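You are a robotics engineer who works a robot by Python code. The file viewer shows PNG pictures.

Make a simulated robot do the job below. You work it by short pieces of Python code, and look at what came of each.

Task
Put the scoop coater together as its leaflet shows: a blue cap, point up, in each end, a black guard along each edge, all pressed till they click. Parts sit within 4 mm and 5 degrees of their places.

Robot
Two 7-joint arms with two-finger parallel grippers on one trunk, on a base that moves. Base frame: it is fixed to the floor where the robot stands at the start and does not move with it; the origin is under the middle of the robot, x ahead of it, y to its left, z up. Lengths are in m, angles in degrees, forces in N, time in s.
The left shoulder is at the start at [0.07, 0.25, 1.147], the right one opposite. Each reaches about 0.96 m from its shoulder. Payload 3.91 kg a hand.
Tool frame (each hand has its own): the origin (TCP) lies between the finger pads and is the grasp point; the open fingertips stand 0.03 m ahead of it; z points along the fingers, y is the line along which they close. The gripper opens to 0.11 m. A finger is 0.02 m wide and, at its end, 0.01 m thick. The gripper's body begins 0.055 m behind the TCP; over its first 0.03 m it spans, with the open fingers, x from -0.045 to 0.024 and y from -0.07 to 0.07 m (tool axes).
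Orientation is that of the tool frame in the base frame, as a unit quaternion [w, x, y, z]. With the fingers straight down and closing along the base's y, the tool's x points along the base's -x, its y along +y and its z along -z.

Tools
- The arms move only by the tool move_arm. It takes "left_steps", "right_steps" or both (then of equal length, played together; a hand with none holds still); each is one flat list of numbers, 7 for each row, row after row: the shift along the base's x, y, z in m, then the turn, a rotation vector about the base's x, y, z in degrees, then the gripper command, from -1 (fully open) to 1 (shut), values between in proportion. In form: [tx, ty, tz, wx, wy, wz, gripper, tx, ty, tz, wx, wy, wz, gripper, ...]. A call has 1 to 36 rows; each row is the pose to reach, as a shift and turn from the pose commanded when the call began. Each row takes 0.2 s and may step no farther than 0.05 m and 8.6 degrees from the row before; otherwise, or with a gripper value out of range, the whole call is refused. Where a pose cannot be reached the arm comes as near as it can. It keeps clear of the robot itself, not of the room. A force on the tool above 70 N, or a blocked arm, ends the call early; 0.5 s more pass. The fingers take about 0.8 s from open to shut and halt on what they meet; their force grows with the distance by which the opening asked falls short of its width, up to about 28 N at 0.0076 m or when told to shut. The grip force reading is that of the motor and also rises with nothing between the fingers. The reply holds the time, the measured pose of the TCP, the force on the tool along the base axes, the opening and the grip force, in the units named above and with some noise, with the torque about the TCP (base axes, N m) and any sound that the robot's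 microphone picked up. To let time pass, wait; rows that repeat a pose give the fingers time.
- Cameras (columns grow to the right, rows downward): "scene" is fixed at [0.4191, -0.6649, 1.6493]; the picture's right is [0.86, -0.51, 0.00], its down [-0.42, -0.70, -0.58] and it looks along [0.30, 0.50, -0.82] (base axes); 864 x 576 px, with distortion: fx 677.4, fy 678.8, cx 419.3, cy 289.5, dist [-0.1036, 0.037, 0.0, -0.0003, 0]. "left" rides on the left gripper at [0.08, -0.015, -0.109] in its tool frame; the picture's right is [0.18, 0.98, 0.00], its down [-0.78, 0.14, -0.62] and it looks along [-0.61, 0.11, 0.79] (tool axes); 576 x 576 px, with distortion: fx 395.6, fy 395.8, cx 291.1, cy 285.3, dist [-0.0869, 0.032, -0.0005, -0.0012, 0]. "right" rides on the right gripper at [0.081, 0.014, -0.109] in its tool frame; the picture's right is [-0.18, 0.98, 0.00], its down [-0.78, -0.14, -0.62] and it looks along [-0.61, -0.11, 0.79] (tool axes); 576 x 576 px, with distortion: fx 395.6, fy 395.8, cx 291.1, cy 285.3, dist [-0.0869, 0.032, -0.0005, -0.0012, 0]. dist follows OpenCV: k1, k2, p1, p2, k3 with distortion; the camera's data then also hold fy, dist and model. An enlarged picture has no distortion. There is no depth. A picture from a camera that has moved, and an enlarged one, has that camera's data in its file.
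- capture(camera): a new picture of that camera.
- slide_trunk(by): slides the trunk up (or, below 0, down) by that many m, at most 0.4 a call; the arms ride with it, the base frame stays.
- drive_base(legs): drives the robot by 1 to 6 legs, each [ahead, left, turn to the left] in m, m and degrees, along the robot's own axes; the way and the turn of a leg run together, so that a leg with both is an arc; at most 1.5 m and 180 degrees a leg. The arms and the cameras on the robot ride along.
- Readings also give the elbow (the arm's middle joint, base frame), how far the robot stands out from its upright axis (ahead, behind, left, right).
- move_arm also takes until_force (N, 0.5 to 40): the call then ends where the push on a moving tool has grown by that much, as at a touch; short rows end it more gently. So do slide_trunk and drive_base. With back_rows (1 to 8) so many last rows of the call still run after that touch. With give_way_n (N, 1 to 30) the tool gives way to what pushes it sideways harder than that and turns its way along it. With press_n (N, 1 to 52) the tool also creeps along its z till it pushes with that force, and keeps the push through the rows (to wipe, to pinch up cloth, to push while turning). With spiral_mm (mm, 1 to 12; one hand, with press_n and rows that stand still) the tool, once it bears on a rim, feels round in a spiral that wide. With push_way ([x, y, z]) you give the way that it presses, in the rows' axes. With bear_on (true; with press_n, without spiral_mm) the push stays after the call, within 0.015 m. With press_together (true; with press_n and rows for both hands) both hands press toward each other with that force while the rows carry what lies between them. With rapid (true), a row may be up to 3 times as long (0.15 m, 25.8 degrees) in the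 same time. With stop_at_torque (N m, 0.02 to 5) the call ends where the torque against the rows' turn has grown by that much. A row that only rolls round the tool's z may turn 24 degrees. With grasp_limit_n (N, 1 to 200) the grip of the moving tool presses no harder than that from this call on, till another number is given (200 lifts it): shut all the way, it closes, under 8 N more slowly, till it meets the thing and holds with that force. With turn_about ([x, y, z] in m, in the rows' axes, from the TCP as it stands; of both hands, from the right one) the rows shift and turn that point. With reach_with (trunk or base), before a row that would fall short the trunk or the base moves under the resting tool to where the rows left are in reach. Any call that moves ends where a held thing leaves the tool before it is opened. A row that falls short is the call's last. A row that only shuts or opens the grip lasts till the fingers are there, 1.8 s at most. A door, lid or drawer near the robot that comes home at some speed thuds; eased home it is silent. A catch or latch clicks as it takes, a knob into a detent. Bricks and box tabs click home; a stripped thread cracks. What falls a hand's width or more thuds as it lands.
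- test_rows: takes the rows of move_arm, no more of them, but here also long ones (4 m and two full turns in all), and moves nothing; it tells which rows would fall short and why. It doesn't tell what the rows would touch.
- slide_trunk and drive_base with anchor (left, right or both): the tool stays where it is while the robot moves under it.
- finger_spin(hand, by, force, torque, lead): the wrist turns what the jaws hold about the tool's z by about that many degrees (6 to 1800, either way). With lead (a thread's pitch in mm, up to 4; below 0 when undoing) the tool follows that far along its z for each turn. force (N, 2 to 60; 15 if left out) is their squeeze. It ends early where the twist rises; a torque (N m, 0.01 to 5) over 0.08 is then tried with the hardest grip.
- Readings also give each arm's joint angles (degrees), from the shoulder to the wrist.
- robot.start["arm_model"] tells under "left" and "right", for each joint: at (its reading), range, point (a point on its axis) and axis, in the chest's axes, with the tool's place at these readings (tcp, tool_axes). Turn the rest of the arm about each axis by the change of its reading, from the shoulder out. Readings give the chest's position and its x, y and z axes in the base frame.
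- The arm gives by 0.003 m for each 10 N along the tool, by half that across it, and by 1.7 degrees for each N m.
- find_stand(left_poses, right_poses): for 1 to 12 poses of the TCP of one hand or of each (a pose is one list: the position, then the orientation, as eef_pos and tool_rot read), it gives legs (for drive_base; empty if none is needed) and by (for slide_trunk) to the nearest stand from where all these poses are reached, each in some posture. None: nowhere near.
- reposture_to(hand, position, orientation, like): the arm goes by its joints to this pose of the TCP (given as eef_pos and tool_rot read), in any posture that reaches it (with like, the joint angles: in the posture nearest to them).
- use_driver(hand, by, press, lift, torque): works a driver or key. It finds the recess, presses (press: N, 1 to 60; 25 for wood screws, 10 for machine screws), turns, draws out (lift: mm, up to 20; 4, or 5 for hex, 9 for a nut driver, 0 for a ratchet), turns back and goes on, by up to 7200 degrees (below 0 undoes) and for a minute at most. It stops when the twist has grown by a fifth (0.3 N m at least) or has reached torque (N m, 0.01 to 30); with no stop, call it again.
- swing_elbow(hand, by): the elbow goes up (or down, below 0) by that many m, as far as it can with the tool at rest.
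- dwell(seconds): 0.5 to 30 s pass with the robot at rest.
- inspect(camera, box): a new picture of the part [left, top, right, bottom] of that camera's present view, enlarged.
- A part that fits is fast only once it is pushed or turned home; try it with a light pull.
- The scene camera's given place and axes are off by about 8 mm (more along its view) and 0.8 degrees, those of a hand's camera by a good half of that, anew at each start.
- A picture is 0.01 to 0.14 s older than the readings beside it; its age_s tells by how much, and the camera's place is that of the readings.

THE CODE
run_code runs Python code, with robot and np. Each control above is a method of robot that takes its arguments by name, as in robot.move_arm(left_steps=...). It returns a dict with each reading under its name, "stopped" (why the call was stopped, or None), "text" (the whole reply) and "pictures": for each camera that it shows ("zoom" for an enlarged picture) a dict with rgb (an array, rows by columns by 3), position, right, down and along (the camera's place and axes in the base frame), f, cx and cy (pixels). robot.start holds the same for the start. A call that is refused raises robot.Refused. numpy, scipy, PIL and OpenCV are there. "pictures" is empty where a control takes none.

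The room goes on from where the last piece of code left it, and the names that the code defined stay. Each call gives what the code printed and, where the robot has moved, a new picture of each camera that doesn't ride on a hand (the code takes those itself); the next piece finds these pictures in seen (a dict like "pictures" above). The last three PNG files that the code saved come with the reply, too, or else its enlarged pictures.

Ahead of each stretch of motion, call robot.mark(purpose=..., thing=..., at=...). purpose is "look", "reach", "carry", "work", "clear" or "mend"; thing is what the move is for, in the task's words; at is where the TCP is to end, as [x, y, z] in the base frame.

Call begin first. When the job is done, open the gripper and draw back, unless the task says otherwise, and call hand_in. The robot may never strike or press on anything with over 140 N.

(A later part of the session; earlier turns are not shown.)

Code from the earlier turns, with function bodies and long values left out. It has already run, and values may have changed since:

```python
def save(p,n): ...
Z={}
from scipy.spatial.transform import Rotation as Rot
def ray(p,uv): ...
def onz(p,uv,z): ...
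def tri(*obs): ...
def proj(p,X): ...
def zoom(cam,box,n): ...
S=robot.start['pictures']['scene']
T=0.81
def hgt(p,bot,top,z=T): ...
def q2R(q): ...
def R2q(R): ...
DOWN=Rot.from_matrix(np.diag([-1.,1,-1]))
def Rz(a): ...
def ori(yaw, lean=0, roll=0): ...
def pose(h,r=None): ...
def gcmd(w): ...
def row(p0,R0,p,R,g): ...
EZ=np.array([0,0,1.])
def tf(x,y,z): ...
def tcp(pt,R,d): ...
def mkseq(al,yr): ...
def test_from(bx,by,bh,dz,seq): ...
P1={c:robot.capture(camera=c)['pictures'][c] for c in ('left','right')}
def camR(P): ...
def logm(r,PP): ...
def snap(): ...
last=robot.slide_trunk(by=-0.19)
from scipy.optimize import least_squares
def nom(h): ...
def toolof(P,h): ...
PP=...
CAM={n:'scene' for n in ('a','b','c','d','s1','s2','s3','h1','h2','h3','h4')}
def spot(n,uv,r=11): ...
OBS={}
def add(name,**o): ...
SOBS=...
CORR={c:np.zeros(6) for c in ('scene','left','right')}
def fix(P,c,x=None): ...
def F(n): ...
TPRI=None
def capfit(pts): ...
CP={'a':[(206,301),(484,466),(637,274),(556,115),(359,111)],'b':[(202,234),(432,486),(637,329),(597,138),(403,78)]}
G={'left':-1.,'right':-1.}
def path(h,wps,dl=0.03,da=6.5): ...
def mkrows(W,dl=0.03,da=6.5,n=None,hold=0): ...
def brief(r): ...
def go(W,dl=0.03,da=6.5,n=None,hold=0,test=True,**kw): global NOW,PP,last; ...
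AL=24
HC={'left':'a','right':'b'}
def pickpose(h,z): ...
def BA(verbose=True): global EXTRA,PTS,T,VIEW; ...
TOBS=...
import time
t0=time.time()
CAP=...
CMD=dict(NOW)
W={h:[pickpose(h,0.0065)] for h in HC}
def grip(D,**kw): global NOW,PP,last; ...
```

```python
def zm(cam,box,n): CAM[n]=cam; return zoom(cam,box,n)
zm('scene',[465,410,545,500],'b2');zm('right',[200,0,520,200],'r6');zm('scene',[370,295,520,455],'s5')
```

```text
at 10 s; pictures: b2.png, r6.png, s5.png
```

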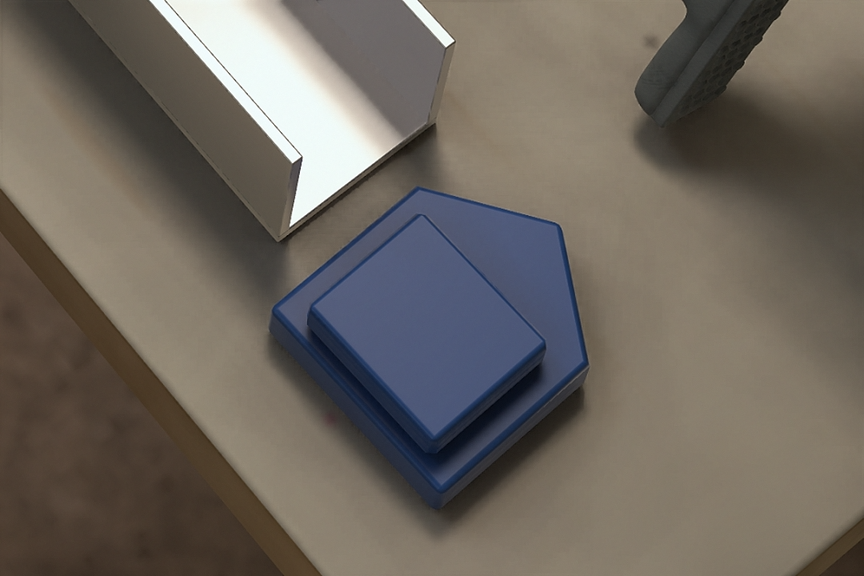

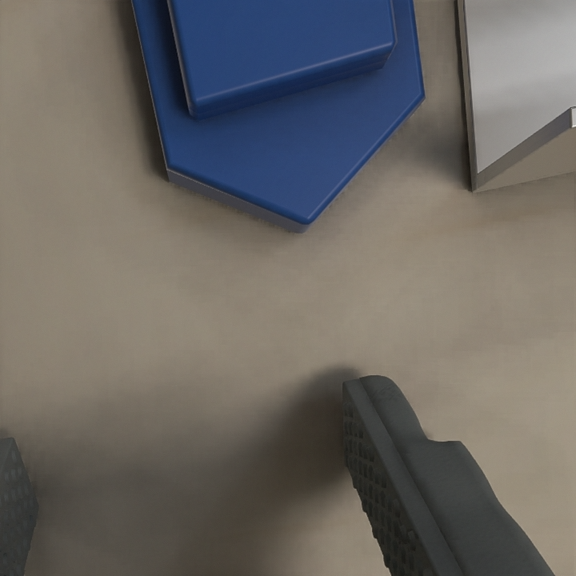

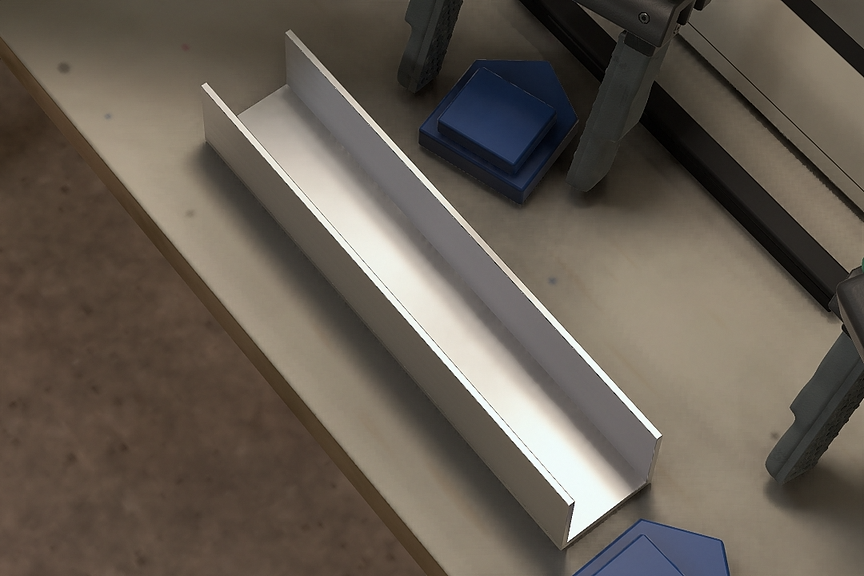

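```python
pts=[onz(F('b2'),u,T+.011) for u in [(273,308),(441,486),(589,366),(561,223),(418,185)]]
CAP['b']=capfit(pts);print(CAP['b'])
C0=np.mean([PTS[k] for k in('tNR','tFR','tFL','tNL')],0);C0[2]=T
d=PTS['tNL']+PTS['tFL']-PTS['tNR']-PTS['tFR'];TH=np.degrees(np.arctan2(-d[0],d[1]));EX=Rz(TH).apply([1,0,0]);EY=Rz(TH).apply([0,1,0]);print(C0,TH,np.linalg.norm(d)/2)
def itf(X): return 1000*Rz(-TH).apply(np.array(X)-C0)
print(itf(pts))
print(itf([onz(F('r6'),u,T+.011) for u in [(165,168),(310,227),(426,97)]]), itf(onz(F('r6'),(472,192),T)))
print(itf(onz(F('b2'),(280,241),T)),itf(onz(F('b2'),(436,123),T)))
# finger profile, from the right hand's picture: points on the +x side face
p,R=toolof(Z['r5'],'right')
for uv in [(437,241),(470,236),(488,250),(510,292),(540,295),(575,345)]:
    o,d=ray(F('r5'),uv);o=R.inv().apply(o-p);d=R.inv().apply(d);print(1000*(o+d*(0.0095-o[0])/d[0]))
p,R=toolof(Z['r4'],'right')
for uv in [(430,297),(455,340),(470,352),(515,415)]:
    o,d=ray(F('r4'),uv);o=R.inv().apply(o-p);d=R.inv().apply(d);print(1000*(o+d*(0.011-o[0])/d[0]))
print('table',itf([onz(fix(S,'scene'),u,T) for u in [(517,538),(188,137)]]))
print('pink',itf([onz(F('s1'),u,T) for u in [(352,342),(388,308),(189,230)]]))
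```

```text
(array([ 0.6466, -0.4495,  0.8289]), np.float64(9.22761424160196), np.float64(0.04886770562445948), np.float64(0.04030784161196969), np.float64(0.05724001108831315))
[ 0.6618 -0.299   0.8179] 7.266913135549486 0.2195198340878286
[[ -35.3801 -123.1701   11.    ]
 [ -32.897  -171.1448   11.    ]
 [   6.9287 -170.9595   11.    ]
 [  23.0704 -145.2719   11.    ]
 [   5.3833 -121.2819   11.    ]]
[[   7.6524 -170.4789   11.    ]
 [  23.9863 -144.2297   11.    ]
 [   5.8158 -120.0957   11.    ]] [  22.2455 -109.1064    0.    ]
[ -21.4323 -110.2705    0.    ] [  21.5555 -110.4089    0.    ]
[ 9.5    35.9681 30.3998]
[ 9.5    43.3585 30.1172]
[ 9.5    45.2196 22.2359]
[ 9.5    44.4548  4.1945]
[ 9.5    49.2133  1.5155]
[  9.5     49.2847 -15.2163]
[11.     48.5564 -1.6074]
[ 11.      47.6376 -19.7277]
[ 11.      48.8916 -24.354 ]
[ 11.      49.038  -42.8234]
table [[ -62.0862 -225.3498    0.    ]
 [ -58.8895  668.9633    0.    ]]
pink [[ 20.2794 196.4979  -0.    ]
 [ 44.2965 202.189    0.    ]
 [ -2.6927 295.8954   0.    ]]
at 10 s; pictures: none, as the robot has not moved
```

```python
def meas(h):
    p,R=pose(h);p2,R2=NOW[h];return (p+p2)/2,Rot.concatenate([R,R2]).mean()
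def resync(h,k=0.5):
    p,R=meas(h);CMD[h]=(CMD[h][0]+k*(p-CMD[h][0]),Rot.from_rotvec(k*(R*CMD[h][1].inv()).as_rotvec())*CMD[h][1])
resync('right');resync('left')
p,R=pickpose('right',0.0068);p=p-0.0015*EY+0.001*EX
zax=R.apply([0,0,1]);p0=CMD['right'][0]
W={'right':[(p0+0.035*EZ-0.012*EX+0.010*EY,ori(7.5,AL),gcmd(0.060)),(p-0.044*zax,R,gcmd(0.057)),(p-0.02*zax,R),(p,R)],
   'left':[(*CMD['left'],1.0)]}
robot.mark(purpose='reach',thing='blue caps',at=list(map(float,p)))
go(W,dl=0.012)
zm('left',[120,60,480,400],'l9');zm('right',[120,60,480,400],'r7');zm('scene',[440,370,570,510],'s6')
```

```text
t 12.4 stopped None ["left joints allow a turn about the tool's z of: [60.0, -300.0]", "right joints allow a turn about the tool's z of: [320.0, -40.0]"]
  left [ 0.741  -0.2446  0.853 ] F [0.5, 1.0, 0.3] M [-0.01, -0.03, 0.01] gap 0.0491 27.8 q [95.1, 9.4, -87.4, 56.9, -65.3, 104.9, -110.4]
  right [ 0.683  -0.446   0.8538] F [1.3, 0.4, 3.3] M [0.12, -0.05, -0.08] gap 0.0563 0.3 q [106.3, 32.9, -103.7, 86.1, -58.1, 101.9, -130.3]
   right now [ 0.6829 -0.4458  0.8534] err mm [ 0.3939 -0.5954  1.262 ] deg [ 0.101  -0.0246  0.021 ]
   left now [ 0.7408 -0.2459  0.8529] err mm [ 0.0792 -0.3576  0.6211] deg [0.2819 0.2243 0.0715]
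at 12 s; pictures: scene, l9.png, r7.png, s6.png
```

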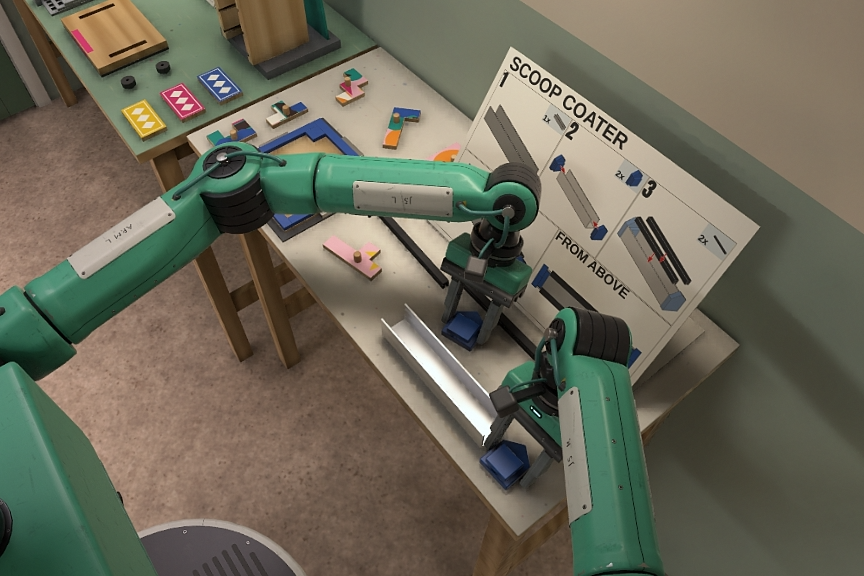

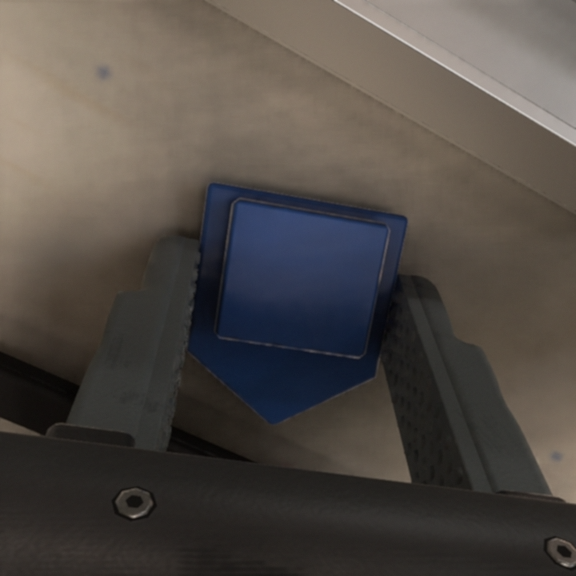

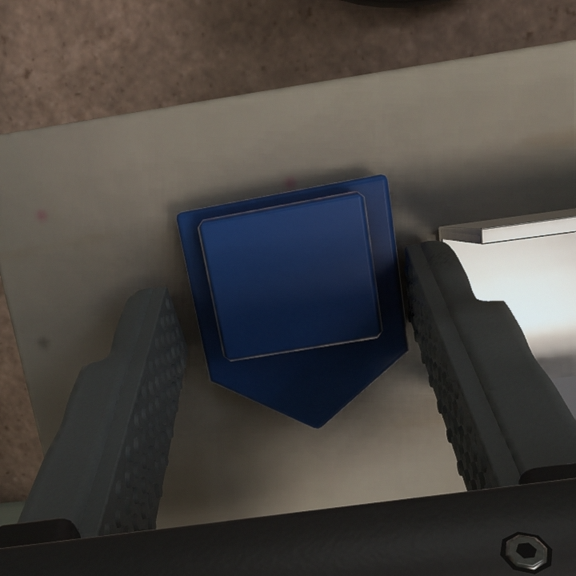

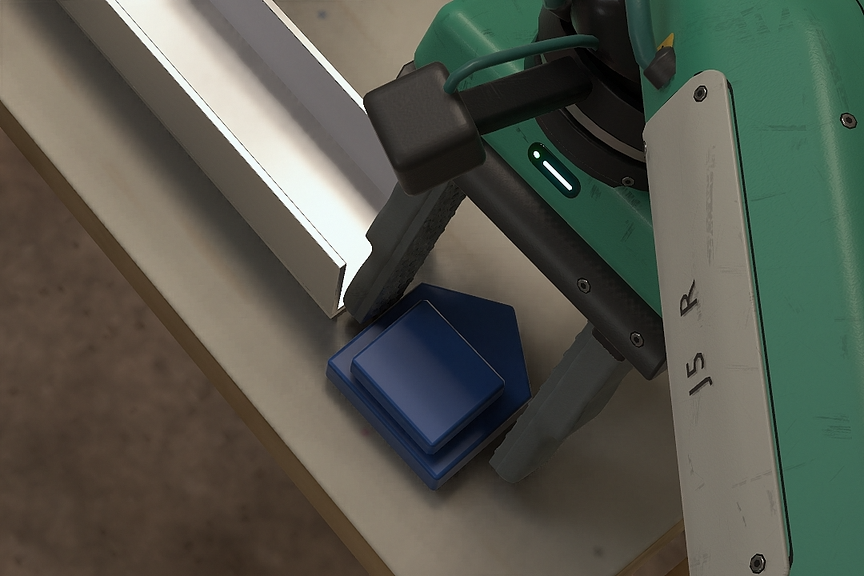

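```python
grip({'right':1.0})
zm('right',[120,60,480,400],'r8');zm('left',[120,60,480,400],'l10')
GR={h:meas(h) for h in HC}
```

```text
t 13.4 stopped None ['left_mean force: [0.14, -0.11, 0.26]', 'right_mean force: [0.34, 0.07, 3.14]', "right joints allow a turn about the tool's z of: [320.0, -40.0]"]
  left [ 0.741  -0.2447  0.8528] F [-1.0, 0.0, -0.1] M [-0.02, 0.01, -0.02] gap 0.0491 27.6 q [95.1, 9.4, -87.4, 56.9, -65.3, 104.9, -110.4]
  right [ 0.6827 -0.446   0.854 ] F [0.1, -1.1, 3.3] M [0.07, 0.15, 0.0] gap 0.0488 28.6 q [106.8, 32.8, -104.6, 86.0, -57.5, 101.6, -130.6]
at 13 s; pictures: scene, r8.png, l10.png
```

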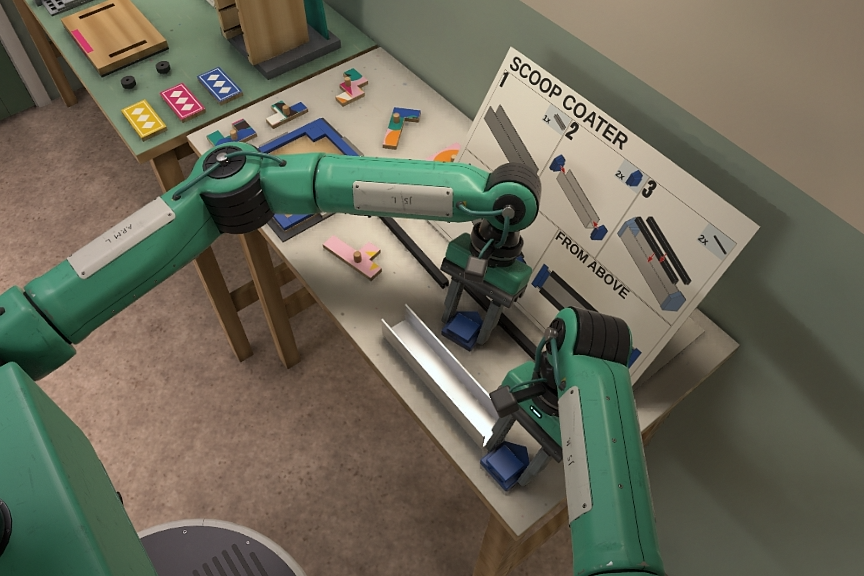

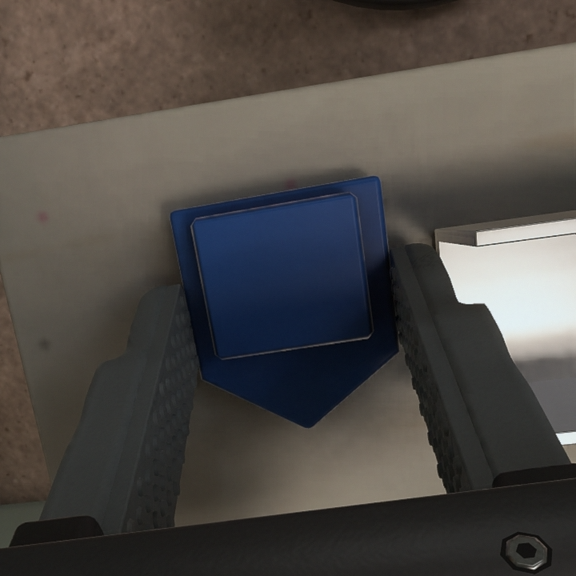

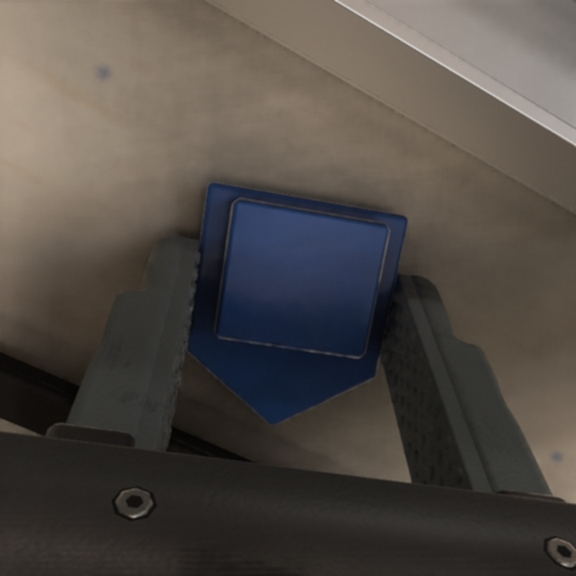

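```python
T=0.819;C0[2]=T
INH={}
for h,n,uv in (('left','l10',[(409,216),(208,182),(189,352),(274,425),(375,378)]),('right','r8',[(380,175),(170,211),(202,379),(310,429),(399,352)])):
    c=capfit([onz(F(n),u,T+.0105) for u in uv]);p,R=toolof(Z[n],h);o=c[0].copy();o[2]=T+.0055
    INH[h]=R.inv().apply(o-p);print(h,c,INH[h],(R*DOWN.inv()).as_euler('ZXY',degrees=True))
def bytip(x,y,z,yaw,lean):
    R=ori(yaw,lean);return tcp(tf(x,y,z),R,0.03),R
SY={'left':0.160,'right':-0.163}
def stand(h,z):
    R=ori(TH,AL-90);return tf(-0.003,SY[h],z)-R.apply(INH[h]),R
W={'left':[bytip(.070,.048,.04,23,21),bytip(.055,.095,.065,18,5),bytip(.02,.150,.06,10,-33),stand('left',0.012),stand('left',0.003)],
   'right':[bytip(-.003,-.156,.03,9,20),bytip(0,-.163,.05,8,-20),stand('right',0.012),stand('right',0.003)]}
robot.mark(purpose='carry',thing='blue caps',at=list(map(float,stand('right',0)[0])))
go(W,dl=0.02,da=6)
zm('left',[120,60,480,400],'l11');zm('right',[120,60,480,400],'r9');zm('scene',[330,250,560,510],'s7')
```

```text
left (array([ 0.7088, -0.2604,  0.8295]), np.float64(24.927139154732686), np.float64(0.04927668104504061), np.float64(0.041561159571318486), np.float64(0.05788808961446901)) [0.0204 0.0001 0.0401] [24.5556  0.2546 24.162 ]
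right (array([ 0.6458, -0.4513,  0.8295]), np.float64(8.57796599452063), np.float64(0.04923689312594219), np.float64(0.041310622549478676), np.float64(0.0579477774558275)) [0.0227 0.0003 0.0423] [ 9.3376  0.0573 24.1552]
t 18.2 stopped None ["left joints allow a turn about the tool's z of: [130.0, -270.0]", "right joints allow a turn about the tool's z of: [280.0, -120.0]"]
  left [ 0.6109 -0.1455  0.8573] F [1.0, 0.0, -0.6] M [0.04, 0.02, 0.02] gap 0.0491 27.1 q [101.9, 38.9, -106.3, 137.1, -155.0, 91.7, -75.4]
  right [ 0.6524 -0.4674  0.8617] F [-0.3, 0.3, 0.2] M [0.0, 0.0, -0.01] gap 0.0488 27.8 q [107.8, 52.1, -112.8, 139.8, -157.0, 79.9, -79.5]
   left now [ 0.6098 -0.1439  0.8577] err mm [-0.7466  0.4956  0.7476] deg [-0.0105  0.1302  0.2474]
   right now [ 0.6527 -0.4663  0.8613] err mm [ 2.3135 -1.1256  1.3421] deg [-0.0879  0.1739 -0.0455]
at 18 s; pictures: scene, l11.png, r9.png, s7.png
```

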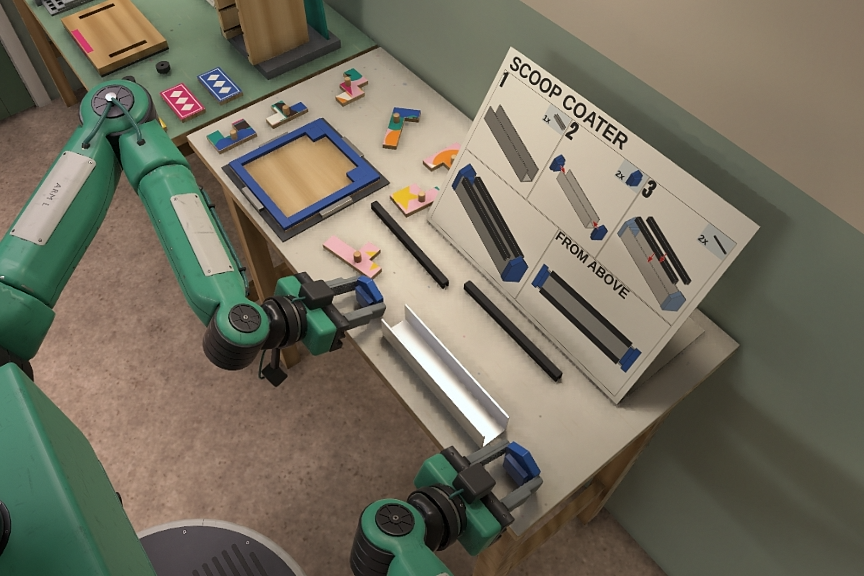

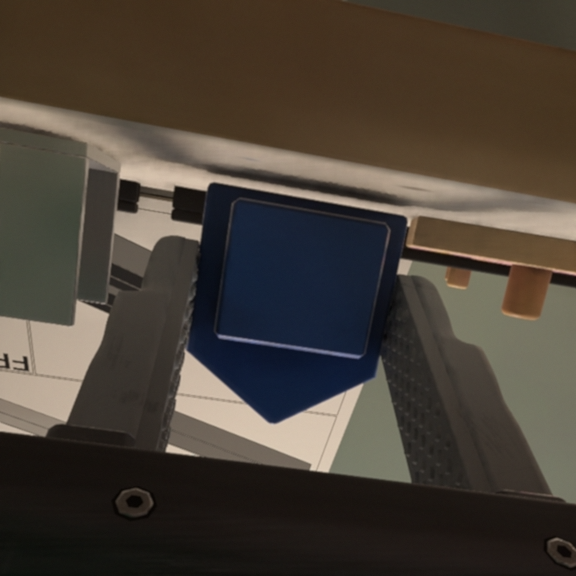

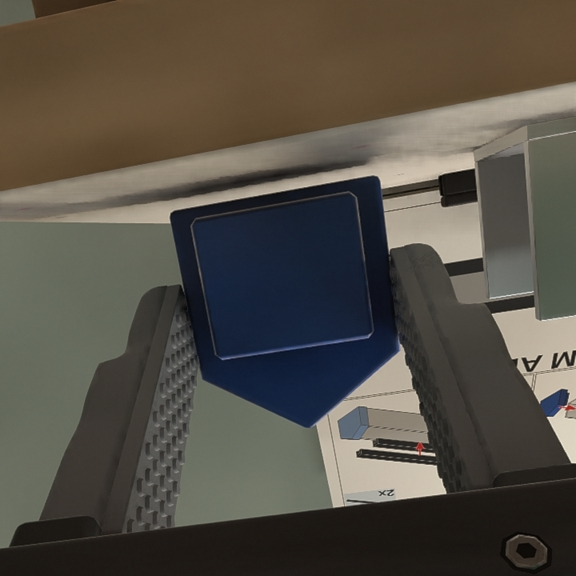

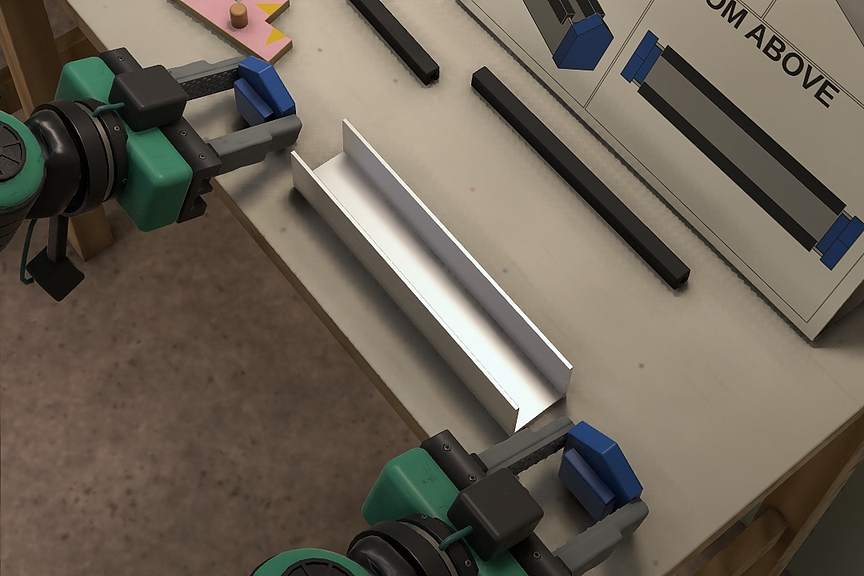

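```python
def onplane(p,uv,P,n):
    o,d=ray(p,uv);return o+d*((P-o)@n)/(d@n)
for h,n,uvs in (('left','l11',[(0,97),(288,149),(576,202)]),('right','r9',[(0,189),(288,135),(576,82)])):
    print(h,[onplane(F(n),u,tf(-.0615,0,0),EX)[2] for u in uvs]);p,R=toolof(Z[n],h);print(' cap bottom',p+R.apply(INH[h]),'cam',F(n)['position'])
print('trough top/bottom',[onplane(F('l11'),u,tf(-.0215,0,0),EX)[2] for u in [(75,325),(86,143)]],[onplane(F('r9'),u,tf(-.0215,0,0),EX)[2] for u in [(538,321),(528,127)]])
zm('left',[60,100,280,300],'l12');zm('right',[340,100,540,290],'r10')
```

```text
left [np.float64(0.8192350438628737), np.float64(0.8190869838327766), np.float64(0.8190734424768983)]
 cap bottom [ 0.6378 -0.1401  0.8227] cam [ 0.4846 -0.1801  0.8319]
right [np.float64(0.8191621430632091), np.float64(0.8193629418203436), np.float64(0.8196666651696842)]
 cap bottom [ 0.6817 -0.4623  0.8232] cam [ 0.5302 -0.4719  0.8324]
trough top/bottom [np.float64(0.8591082150489551), np.float64(0.8200617215182001)] [np.float64(0.8592065246550076), np.float64(0.8205404198147644)]
at 18 s; pictures: l12.png, r10.png
```

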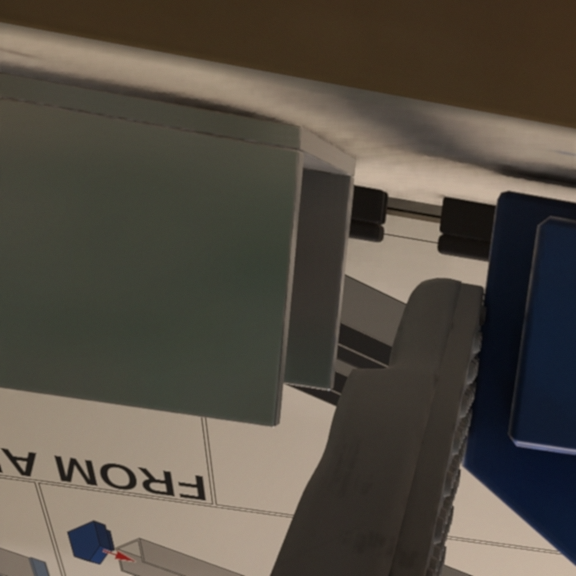

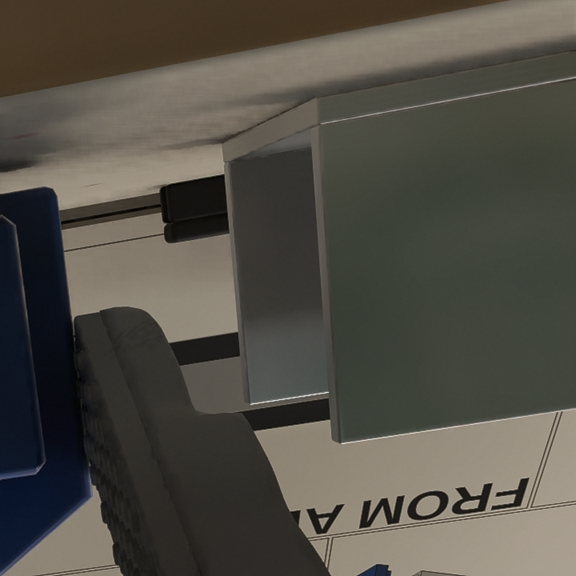

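```python
print([itf(onplane(F('r10'),u,tf(-.0215,0,0),EX)) for u in [(317,98),(319,125),(339,442)]])
print([itf(onplane(F('l12'),u,tf(-.0215,0,0),EX)) for u in [(301,126),(299,150),(275,424)]])
print('guard',[itf(onplane(F('r10'),u,tf(.117,0,0),EX)) for u in [(168,185),(170,222),(171,243)]])
W={'left':[(CMD['left'][0]-0.0045*EZ,CMD['left'][1])],'right':[(CMD['right'][0]-0.0048*EZ,CMD['right'][1])]}
robot.mark(purpose='carry',thing='blue caps',at=list(map(float,W['right'][0][0])))
go(W,n=3,hold=2)
zm('left',[120,60,480,400],'l13');zm('right',[120,60,480,400],'r11')
```

```text
[array([ -21.5   , -112.0677,    1.1721]), array([ -21.5   , -112.0533,    4.0314]), array([ -21.5   , -112.2686,   40.0058])]
[array([-21.5   , 110.1109,   0.9045]), array([-21.5   , 110.1212,   3.8707]), array([-21.5   , 110.0924,  40.1358])]
guard [array([ 117.    , -101.6338,    1.2174]), array([ 117.    , -102.0271,    9.5936]), array([ 117.    , -102.284 ,   14.3997])]
t 19.3 stopped None ['left_mean force: [0.43, -0.45, 3.84]', 'right_mean force: [-0.35, -0.57, 3.61]', "left joints allow a turn about the tool's z of: [130.0, -260.0]", "right joints allow a turn about the tool's z of: [280.0, -120.0]"]
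  left [ 0.6093 -0.1443  0.8546] F [0.6, -0.5, 4.5] M [0.05, -0.13, 0.01] gap 0.0491 27.8 q [101.5, 38.9, -106.7, 137.0, -156.0, 91.7, -75.2]
  right [ 0.6513 -0.4656  0.8572] F [-0.1, -0.1, 3.8] M [-0.08, -0.03, -0.04] gap 0.0488 28.3 q [107.1, 52.0, -113.1, 139.7, -158.1, 80.1, -79.2]
   left now [ 0.6104 -0.1438  0.8553] err mm [-0.1857  0.6082  2.8522] deg [ 0.0772 -0.116   0.2729]
   right now [ 0.6528 -0.4678  0.8566] err mm [ 2.4762 -2.6089  1.4708] deg [-0.2108 -0.0986 -0.0655]
at 19 s; pictures: scene, l13.png, r11.png
```

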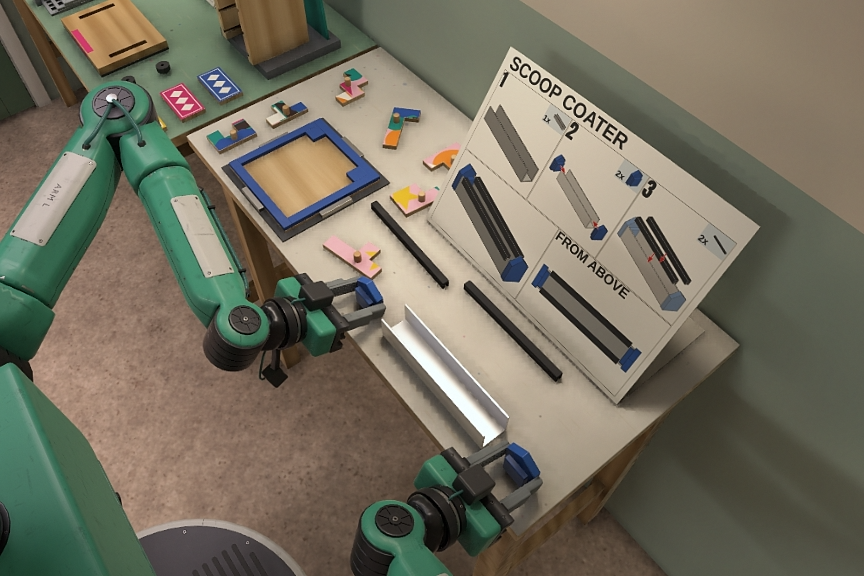

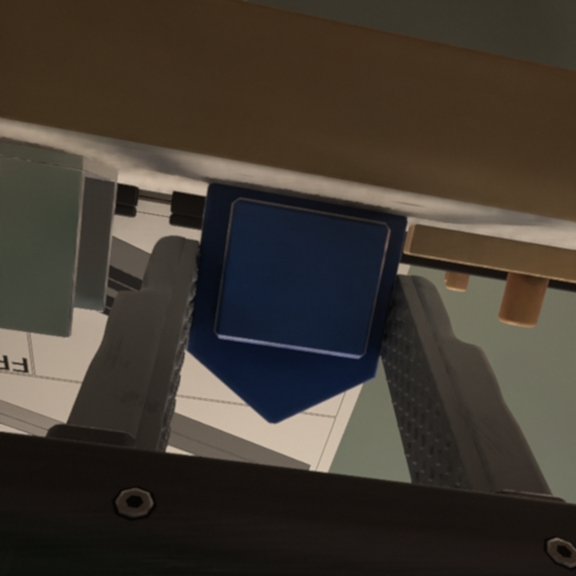

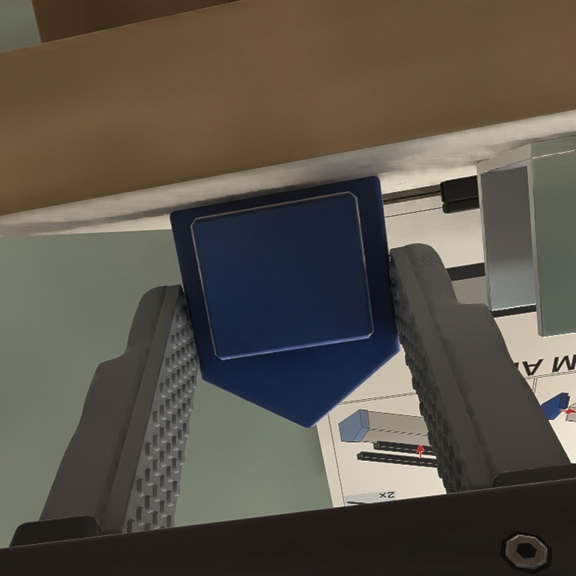

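```python
T=0.8197;C0[2]=T
CMD['right']=(CMD['right'][0]+[.0019,-.0016,.0011],CMD['right'][1]);CMD['left']=(CMD['left'][0]+[-.0005,.0001,.0008],CMD['left'][1])
CS={h:itf(CMD[h][0]+CMD[h][1].apply(INH[h]))/1000 for h in HC};print(CS)
BE=12
fin={h:bytip(CS[h][0]-0.0015,CS[h][1],0.0055,TH,BE) for h in HC}
robot.mark(purpose='reach',thing='blue caps',at=list(map(float,fin['right'][0])))
grip({h:gcmd(0.063) for h in HC})
W={h:[bytip(CS[h][0]-0.0015,CS[h][1],z,TH,l) for z,l in ((.024,-50),(.023,-34),(.020,-18),(.014,-2))]+[fin[h]] for h in HC}
go(W,dl=0.02,da=5.5)
zm('left',[120,60,480,400],'l14');zm('right',[120,60,480,400],'r12');zm('scene',[330,250,560,510],'s8')
```

```text
{'left': array([-0.0035,  0.1602, -0.0014]), 'right': array([-0.0013, -0.1648, -0.0014])}
t 20.3 stopped None ['left_mean force: [0.06, 0.2, 0.06]', 'right_mean force: [0.27, -0.64, 0.25]', "left joints allow a turn about the tool's z of: [130.0, -260.0]", "right joints allow a turn about the tool's z of: [280.0, -120.0]"]
  left [ 0.6104 -0.144   0.8549] F [0.0, -0.7, -0.3] M [0.01, 0.0, 0.01] gap 0.063 0.1 q [101.6, 39.1, -106.6, 137.1, -155.8, 91.6, -75.3]
  right [ 0.6528 -0.4666  0.8578] F [0.9, -0.1, -0.7] M [0.01, 0.01, 0.0] gap 0.0629 0.0 q [107.2, 51.9, -113.0, 139.7, -157.9, 80.2, -79.2]
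t 23.9 stopped None ["left joints allow a turn about the tool's z of: [50.0, -310.0]", "right joints allow a turn about the tool's z of: [310.0, -50.0]"]
  left [ 0.6434 -0.1405  0.8566] F [0.2, 0.0, 0.3] M [-0.04, 0.02, -0.03] gap 0.063 0.1 q [101.2, 31.7, -92.8, 93.0, -70.0, 98.1, -117.1]
  right [ 0.6865 -0.461   0.8556] F [-1.2, 0.2, -0.8] M [-0.01, 0.01, -0.01] gap 0.0629 0.1 q [109.3, 38.0, -104.5, 94.0, -65.4, 94.0, -126.9]
   left now [ 0.6439 -0.1398  0.8564] err mm [1.0449 0.1734 1.831 ] deg [0.2201 0.0615 0.1487]
   right now [ 0.6851 -0.462   0.8553] err mm [-0.9591  0.1293  0.7591] deg [-0.0803  0.4593 -0.0959]
at 24 s; pictures: scene, l14.png, r12.png, s8.png
```

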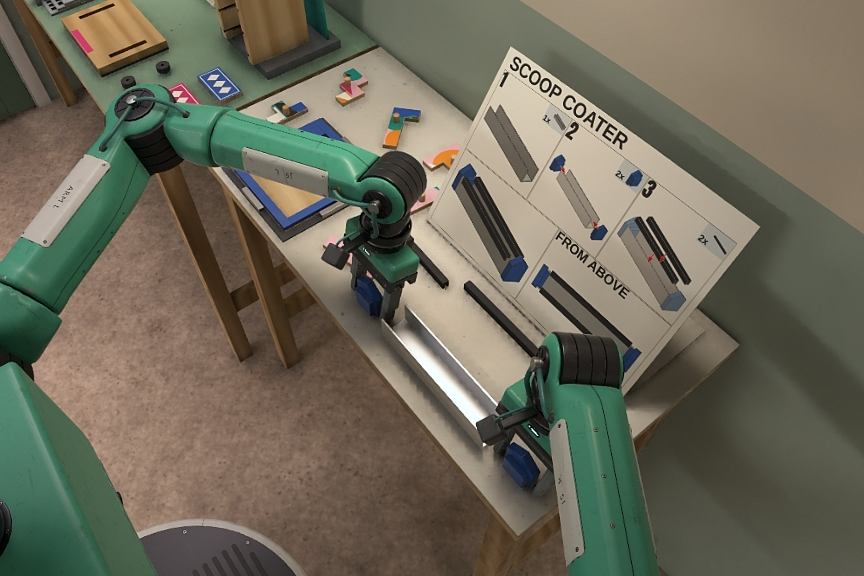

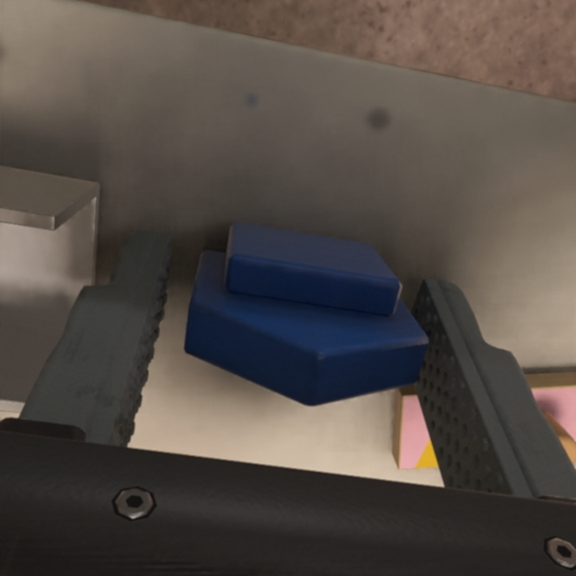

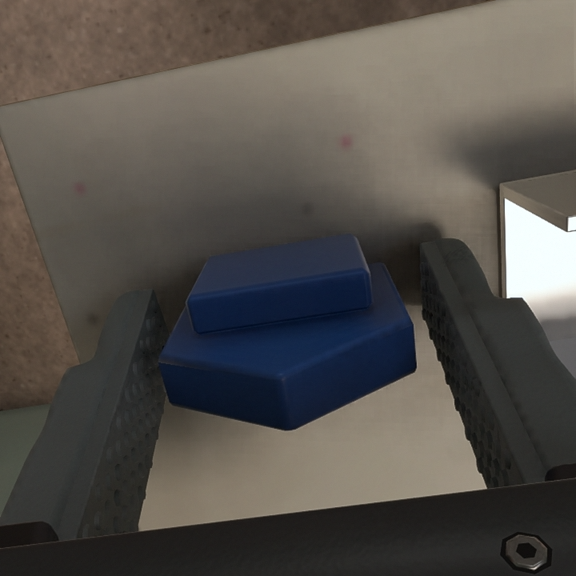

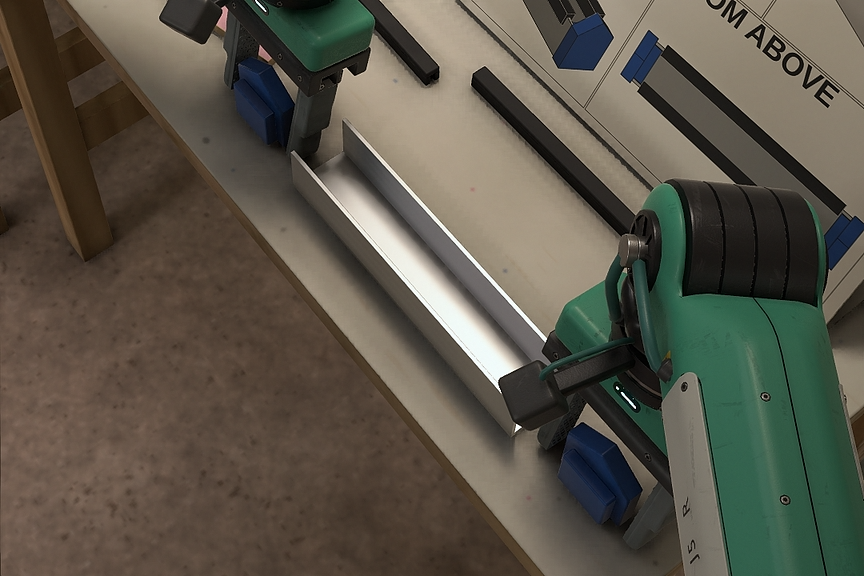

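```python
ERR={h:[] for h in HC}
def logerr():
    for h in HC:
        p,R=meas(h);ERR[h].append(np.r_[1000*(p-CMD[h][0]),(R*CMD[h][1].inv()).as_rotvec(degrees=True)]);print(h,np.round(ERR[h][-4:],2))
logerr()
grip({h:1.0 for h in HC});logerr()
GZ={h:CMD[h][0][2] for h in HC};PG=PP
zm('left',[200,160,420,330],'l15');zm('right',[200,160,420,330],'r13');zm('scene',[370,295,520,455],'s9')
Z['LG']=PP['left'];Z['RG']=PP['right'];CAM.update(LG='left',RG='right')
```

```text
left [[ 0.81 -0.17  1.94  0.21  0.02  0.12]]
right [[-0.27  0.61  0.91 -0.08  0.44 -0.1 ]]
t 25.4 stopped None ['left_mean force: [-0.06, 0.07, -0.07]', 'right_mean force: [0.11, 0.13, -0.09]', "left joints allow a turn about the tool's z of: [50.0, -310.0]", "right joints allow a turn about the tool's z of: [310.0, -50.0]"]
  left [ 0.6435 -0.14    0.8564] F [-0.6, 0.1, 0.1] M [0.04, 0.0, 0.02] gap 0.0491 27.9 q [101.2, 31.7, -92.8, 92.9, -69.9, 98.3, -117.1]
  right [ 0.6862 -0.4611  0.8555] F [1.0, 0.4, 2.4] M [-0.01, -0.04, 0.02] gap 0.0492 28.2 q [110.1, 37.9, -105.7, 94.1, -64.7, 93.3, -127.2]
left [[ 0.81 -0.17  1.94  0.21  0.02  0.12]
 [ 0.04  0.33  0.58  0.14  0.12  0.03]]
right [[-0.27  0.61  0.91 -0.08  0.44 -0.1 ]
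 [-0.96  0.3   0.17  0.12  0.42 -0.13]]
at 25 s; pictures: scene, l15.png, r13.png, s9.png
```

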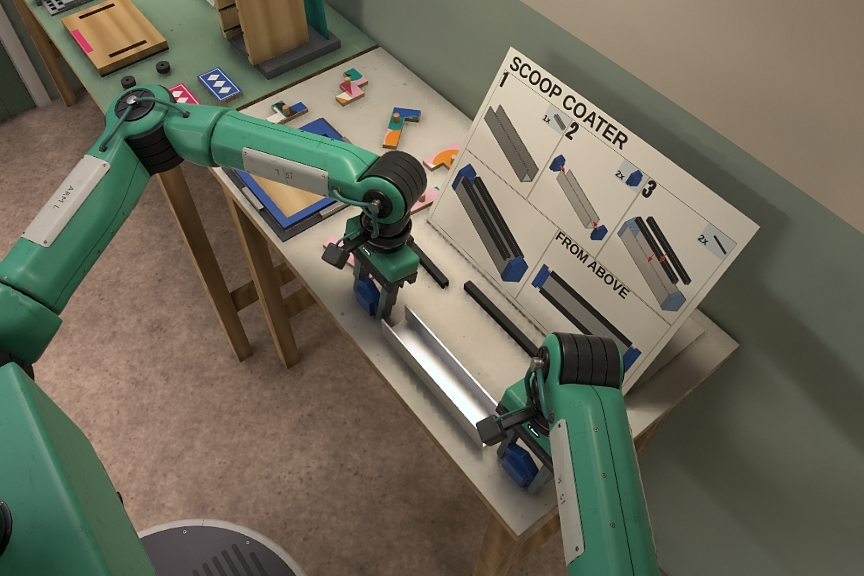

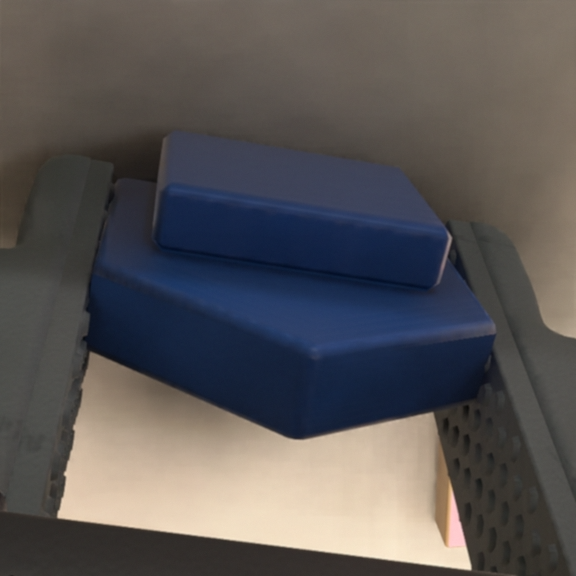

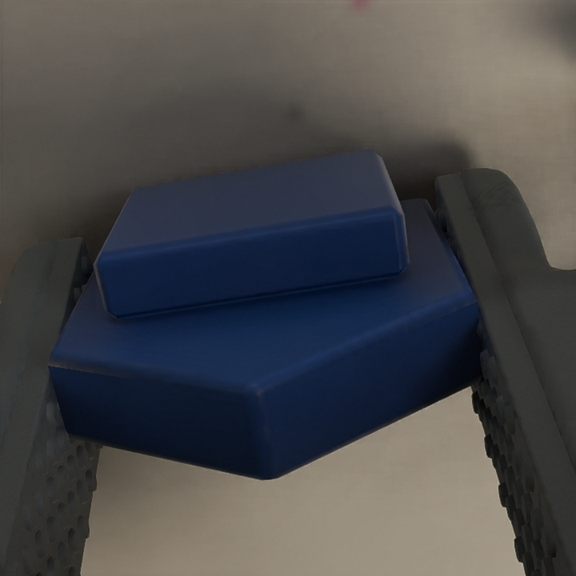

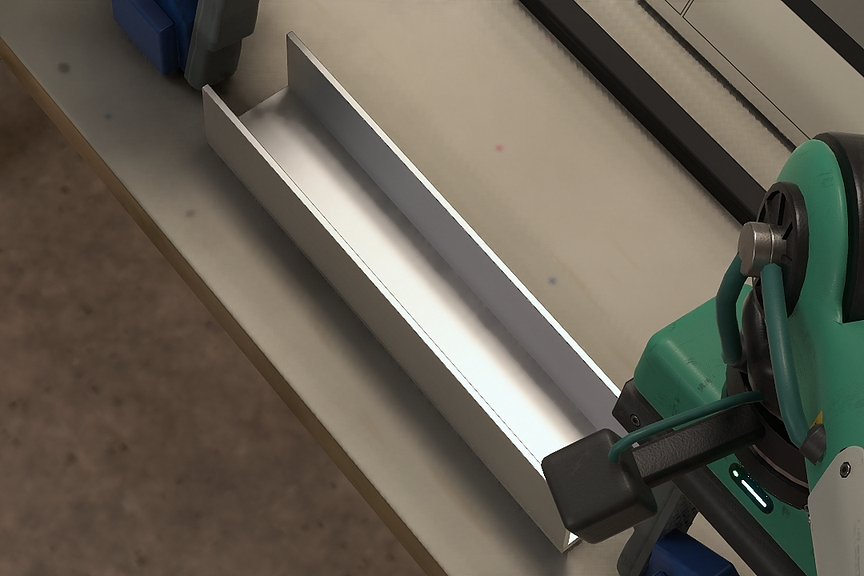

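```python
CMD['left']=(CMD['left'][0]+[.0004,.0001,.0011],CMD['left'][1]);CMD['right']=(CMD['right'][0]+[-.0006,.0004,.0005],CMD['right'][1])
INH2={h:CMD[h][1].inv().apply(tf(CS[h][0],CS[h][1],0)-CMD[h][0]) for h in HC}
for h in HC: INH2[h][1]=0
print(INH2)
SG={'left':1,'right':-1}
def cappose(h,x,y,z,dyaw):
    R=ori(TH+dyaw,BE);return tf(x,y,z)-R.apply(INH2[h]),R
W={h:[cappose(h,CS[h][0],CS[h][1],.008,s*8),cappose(h,0,s*.158,.012,s*48),cappose(h,0,s*.142,.005,s*84),cappose(h,0,s*.135-.001,.0012,s*90)] for h,s in SG.items()}
robot.mark(purpose='carry',thing='blue caps',at=list(map(float,W['right'][-1][0])))
go(W,dl=0.015,da=6.5);logerr()
zm('left',[170,20,450,330],'l16');zm('right',[170,20,450,330],'r14');zm('scene',[340,270,560,490],'s10')
```

```text
{'left': array([-0.0024,  0.    ,  0.0362]), 'right': array([-0.0032,  0.    ,  0.0354])}
t 28.6 stopped None ["left joints allow a turn about the tool's z of: [150.0, -220.0]", "right joints allow a turn about the tool's z of: [220.0, -140.0]"]
  left [ 0.6459 -0.1612  0.8551] F [-0.3, 0.3, -0.7] M [0.01, 0.0, -0.01] gap 0.0491 27.9 q [107.0, 36.5, -99.4, 101.7, -71.1, 77.3, -26.1]
  right [ 0.6797 -0.4373  0.8545] F [0.0, -0.8, -0.6] M [0.01, 0.01, 0.01] gap 0.0492 27.8 q [117.6, 41.7, -113.9, 103.0, -63.8, 71.3, -37.0]
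   left now [ 0.6443 -0.16    0.8554] err mm [ 0.067   0.9789 -1.4642] deg [-0.1156  0.3639  0.0467]
   right now [ 0.6787 -0.437   0.8551] err mm [-0.8612  1.0999 -1.1307] deg [0.1629 0.209  0.1522]
left [[ 0.81 -0.17  1.94  0.21  0.02  0.12]
 [ 0.04  0.33  0.58  0.14  0.12  0.03]
 [ 0.87  0.39 -1.6  -0.09  0.4   0.03]]
right [[-0.27  0.61  0.91 -0.08  0.44 -0.1 ]
 [-0.96  0.3   0.17  0.12  0.42 -0.13]
 [-0.36  0.94 -1.44  0.18  0.2   0.24]]
at 29 s; pictures: scene, l16.png, r14.png, s10.png
```

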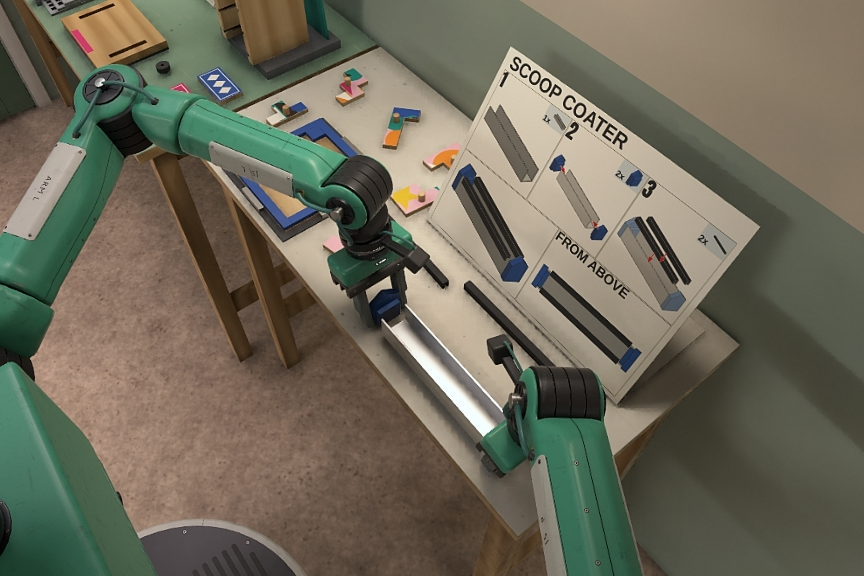

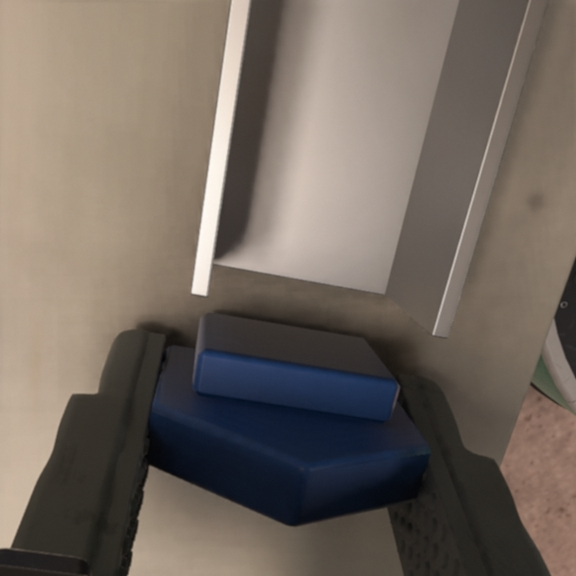

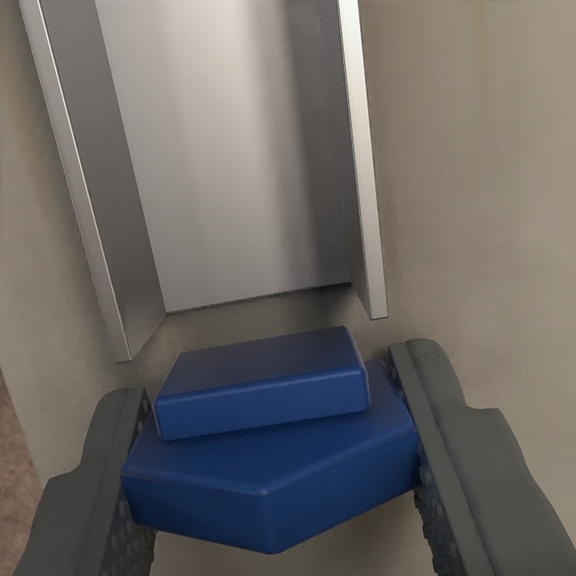

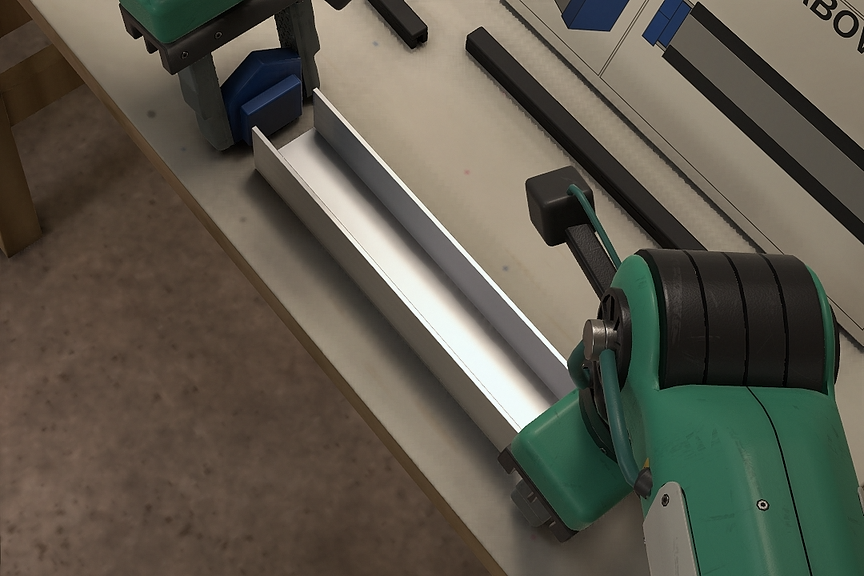

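```python
def show(n,uvs,z): print(n,z,np.round([itf(onz(F(n),u,T+z))[:2] for u in uvs],1).tolist())
show('l16',[(191,294),(208,296),(432,335),(448,337),(231,0),(250,0),(529,0),(546,0)],.0395)
show('l16',[(213,264),(386,294)],.003)
show('l16',[(196,350),(193,390),(400,383),(391,418)],.035)
show('l16',[(200,313),(366,338)],.0045)
show('r14',[(116,363),(132,361),(370,320),(388,317),(19,0),(36,0),(338,0),(357,0)],.0395)
show('r14',[(166,312),(351,282)],.003)
show('r14',[(154,400),(162,440),(366,365),(369,408)],.035)
show('r14',[(178,353),(350,325)],.0045)
zm('left',[230,140,400,280],'l17');zm('right',[210,140,390,280],'r15')
```

```text
l16 0.0395 [[21.0, 109.4], [18.3, 109.2], [-19.7, 109.3], [-22.5, 109.2], [21.0, 69.4], [18.5, 69.0], [-19.8, 61.9], [-22.2, 61.5]]
l16 0.003 [[17.5, 109.3], [-19.9, 109.2]]
l16 0.035 [[18.9, 119.4], [18.4, 126.7], [-18.0, 119.5], [-18.1, 126.2]]
l16 0.0045 [[18.7, 119.4], [-17.6, 118.8]]
r14 0.0395 [[-21.7, -110.3], [-19.1, -110.4], [18.7, -110.4], [21.4, -110.4], [-21.7, -61.5], [-19.5, -61.9], [19.0, -69.1], [21.4, -69.6]]
r14 0.003 [[-19.1, -110.0], [18.9, -110.6]]
r14 0.035 [[-18.2, -118.6], [-18.6, -125.9], [17.6, -118.5], [17.3, -126.0]]
r14 0.0045 [[-18.2, -118.4], [17.6, -118.7]]
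at 29 s; pictures: l17.png, r15.png
```

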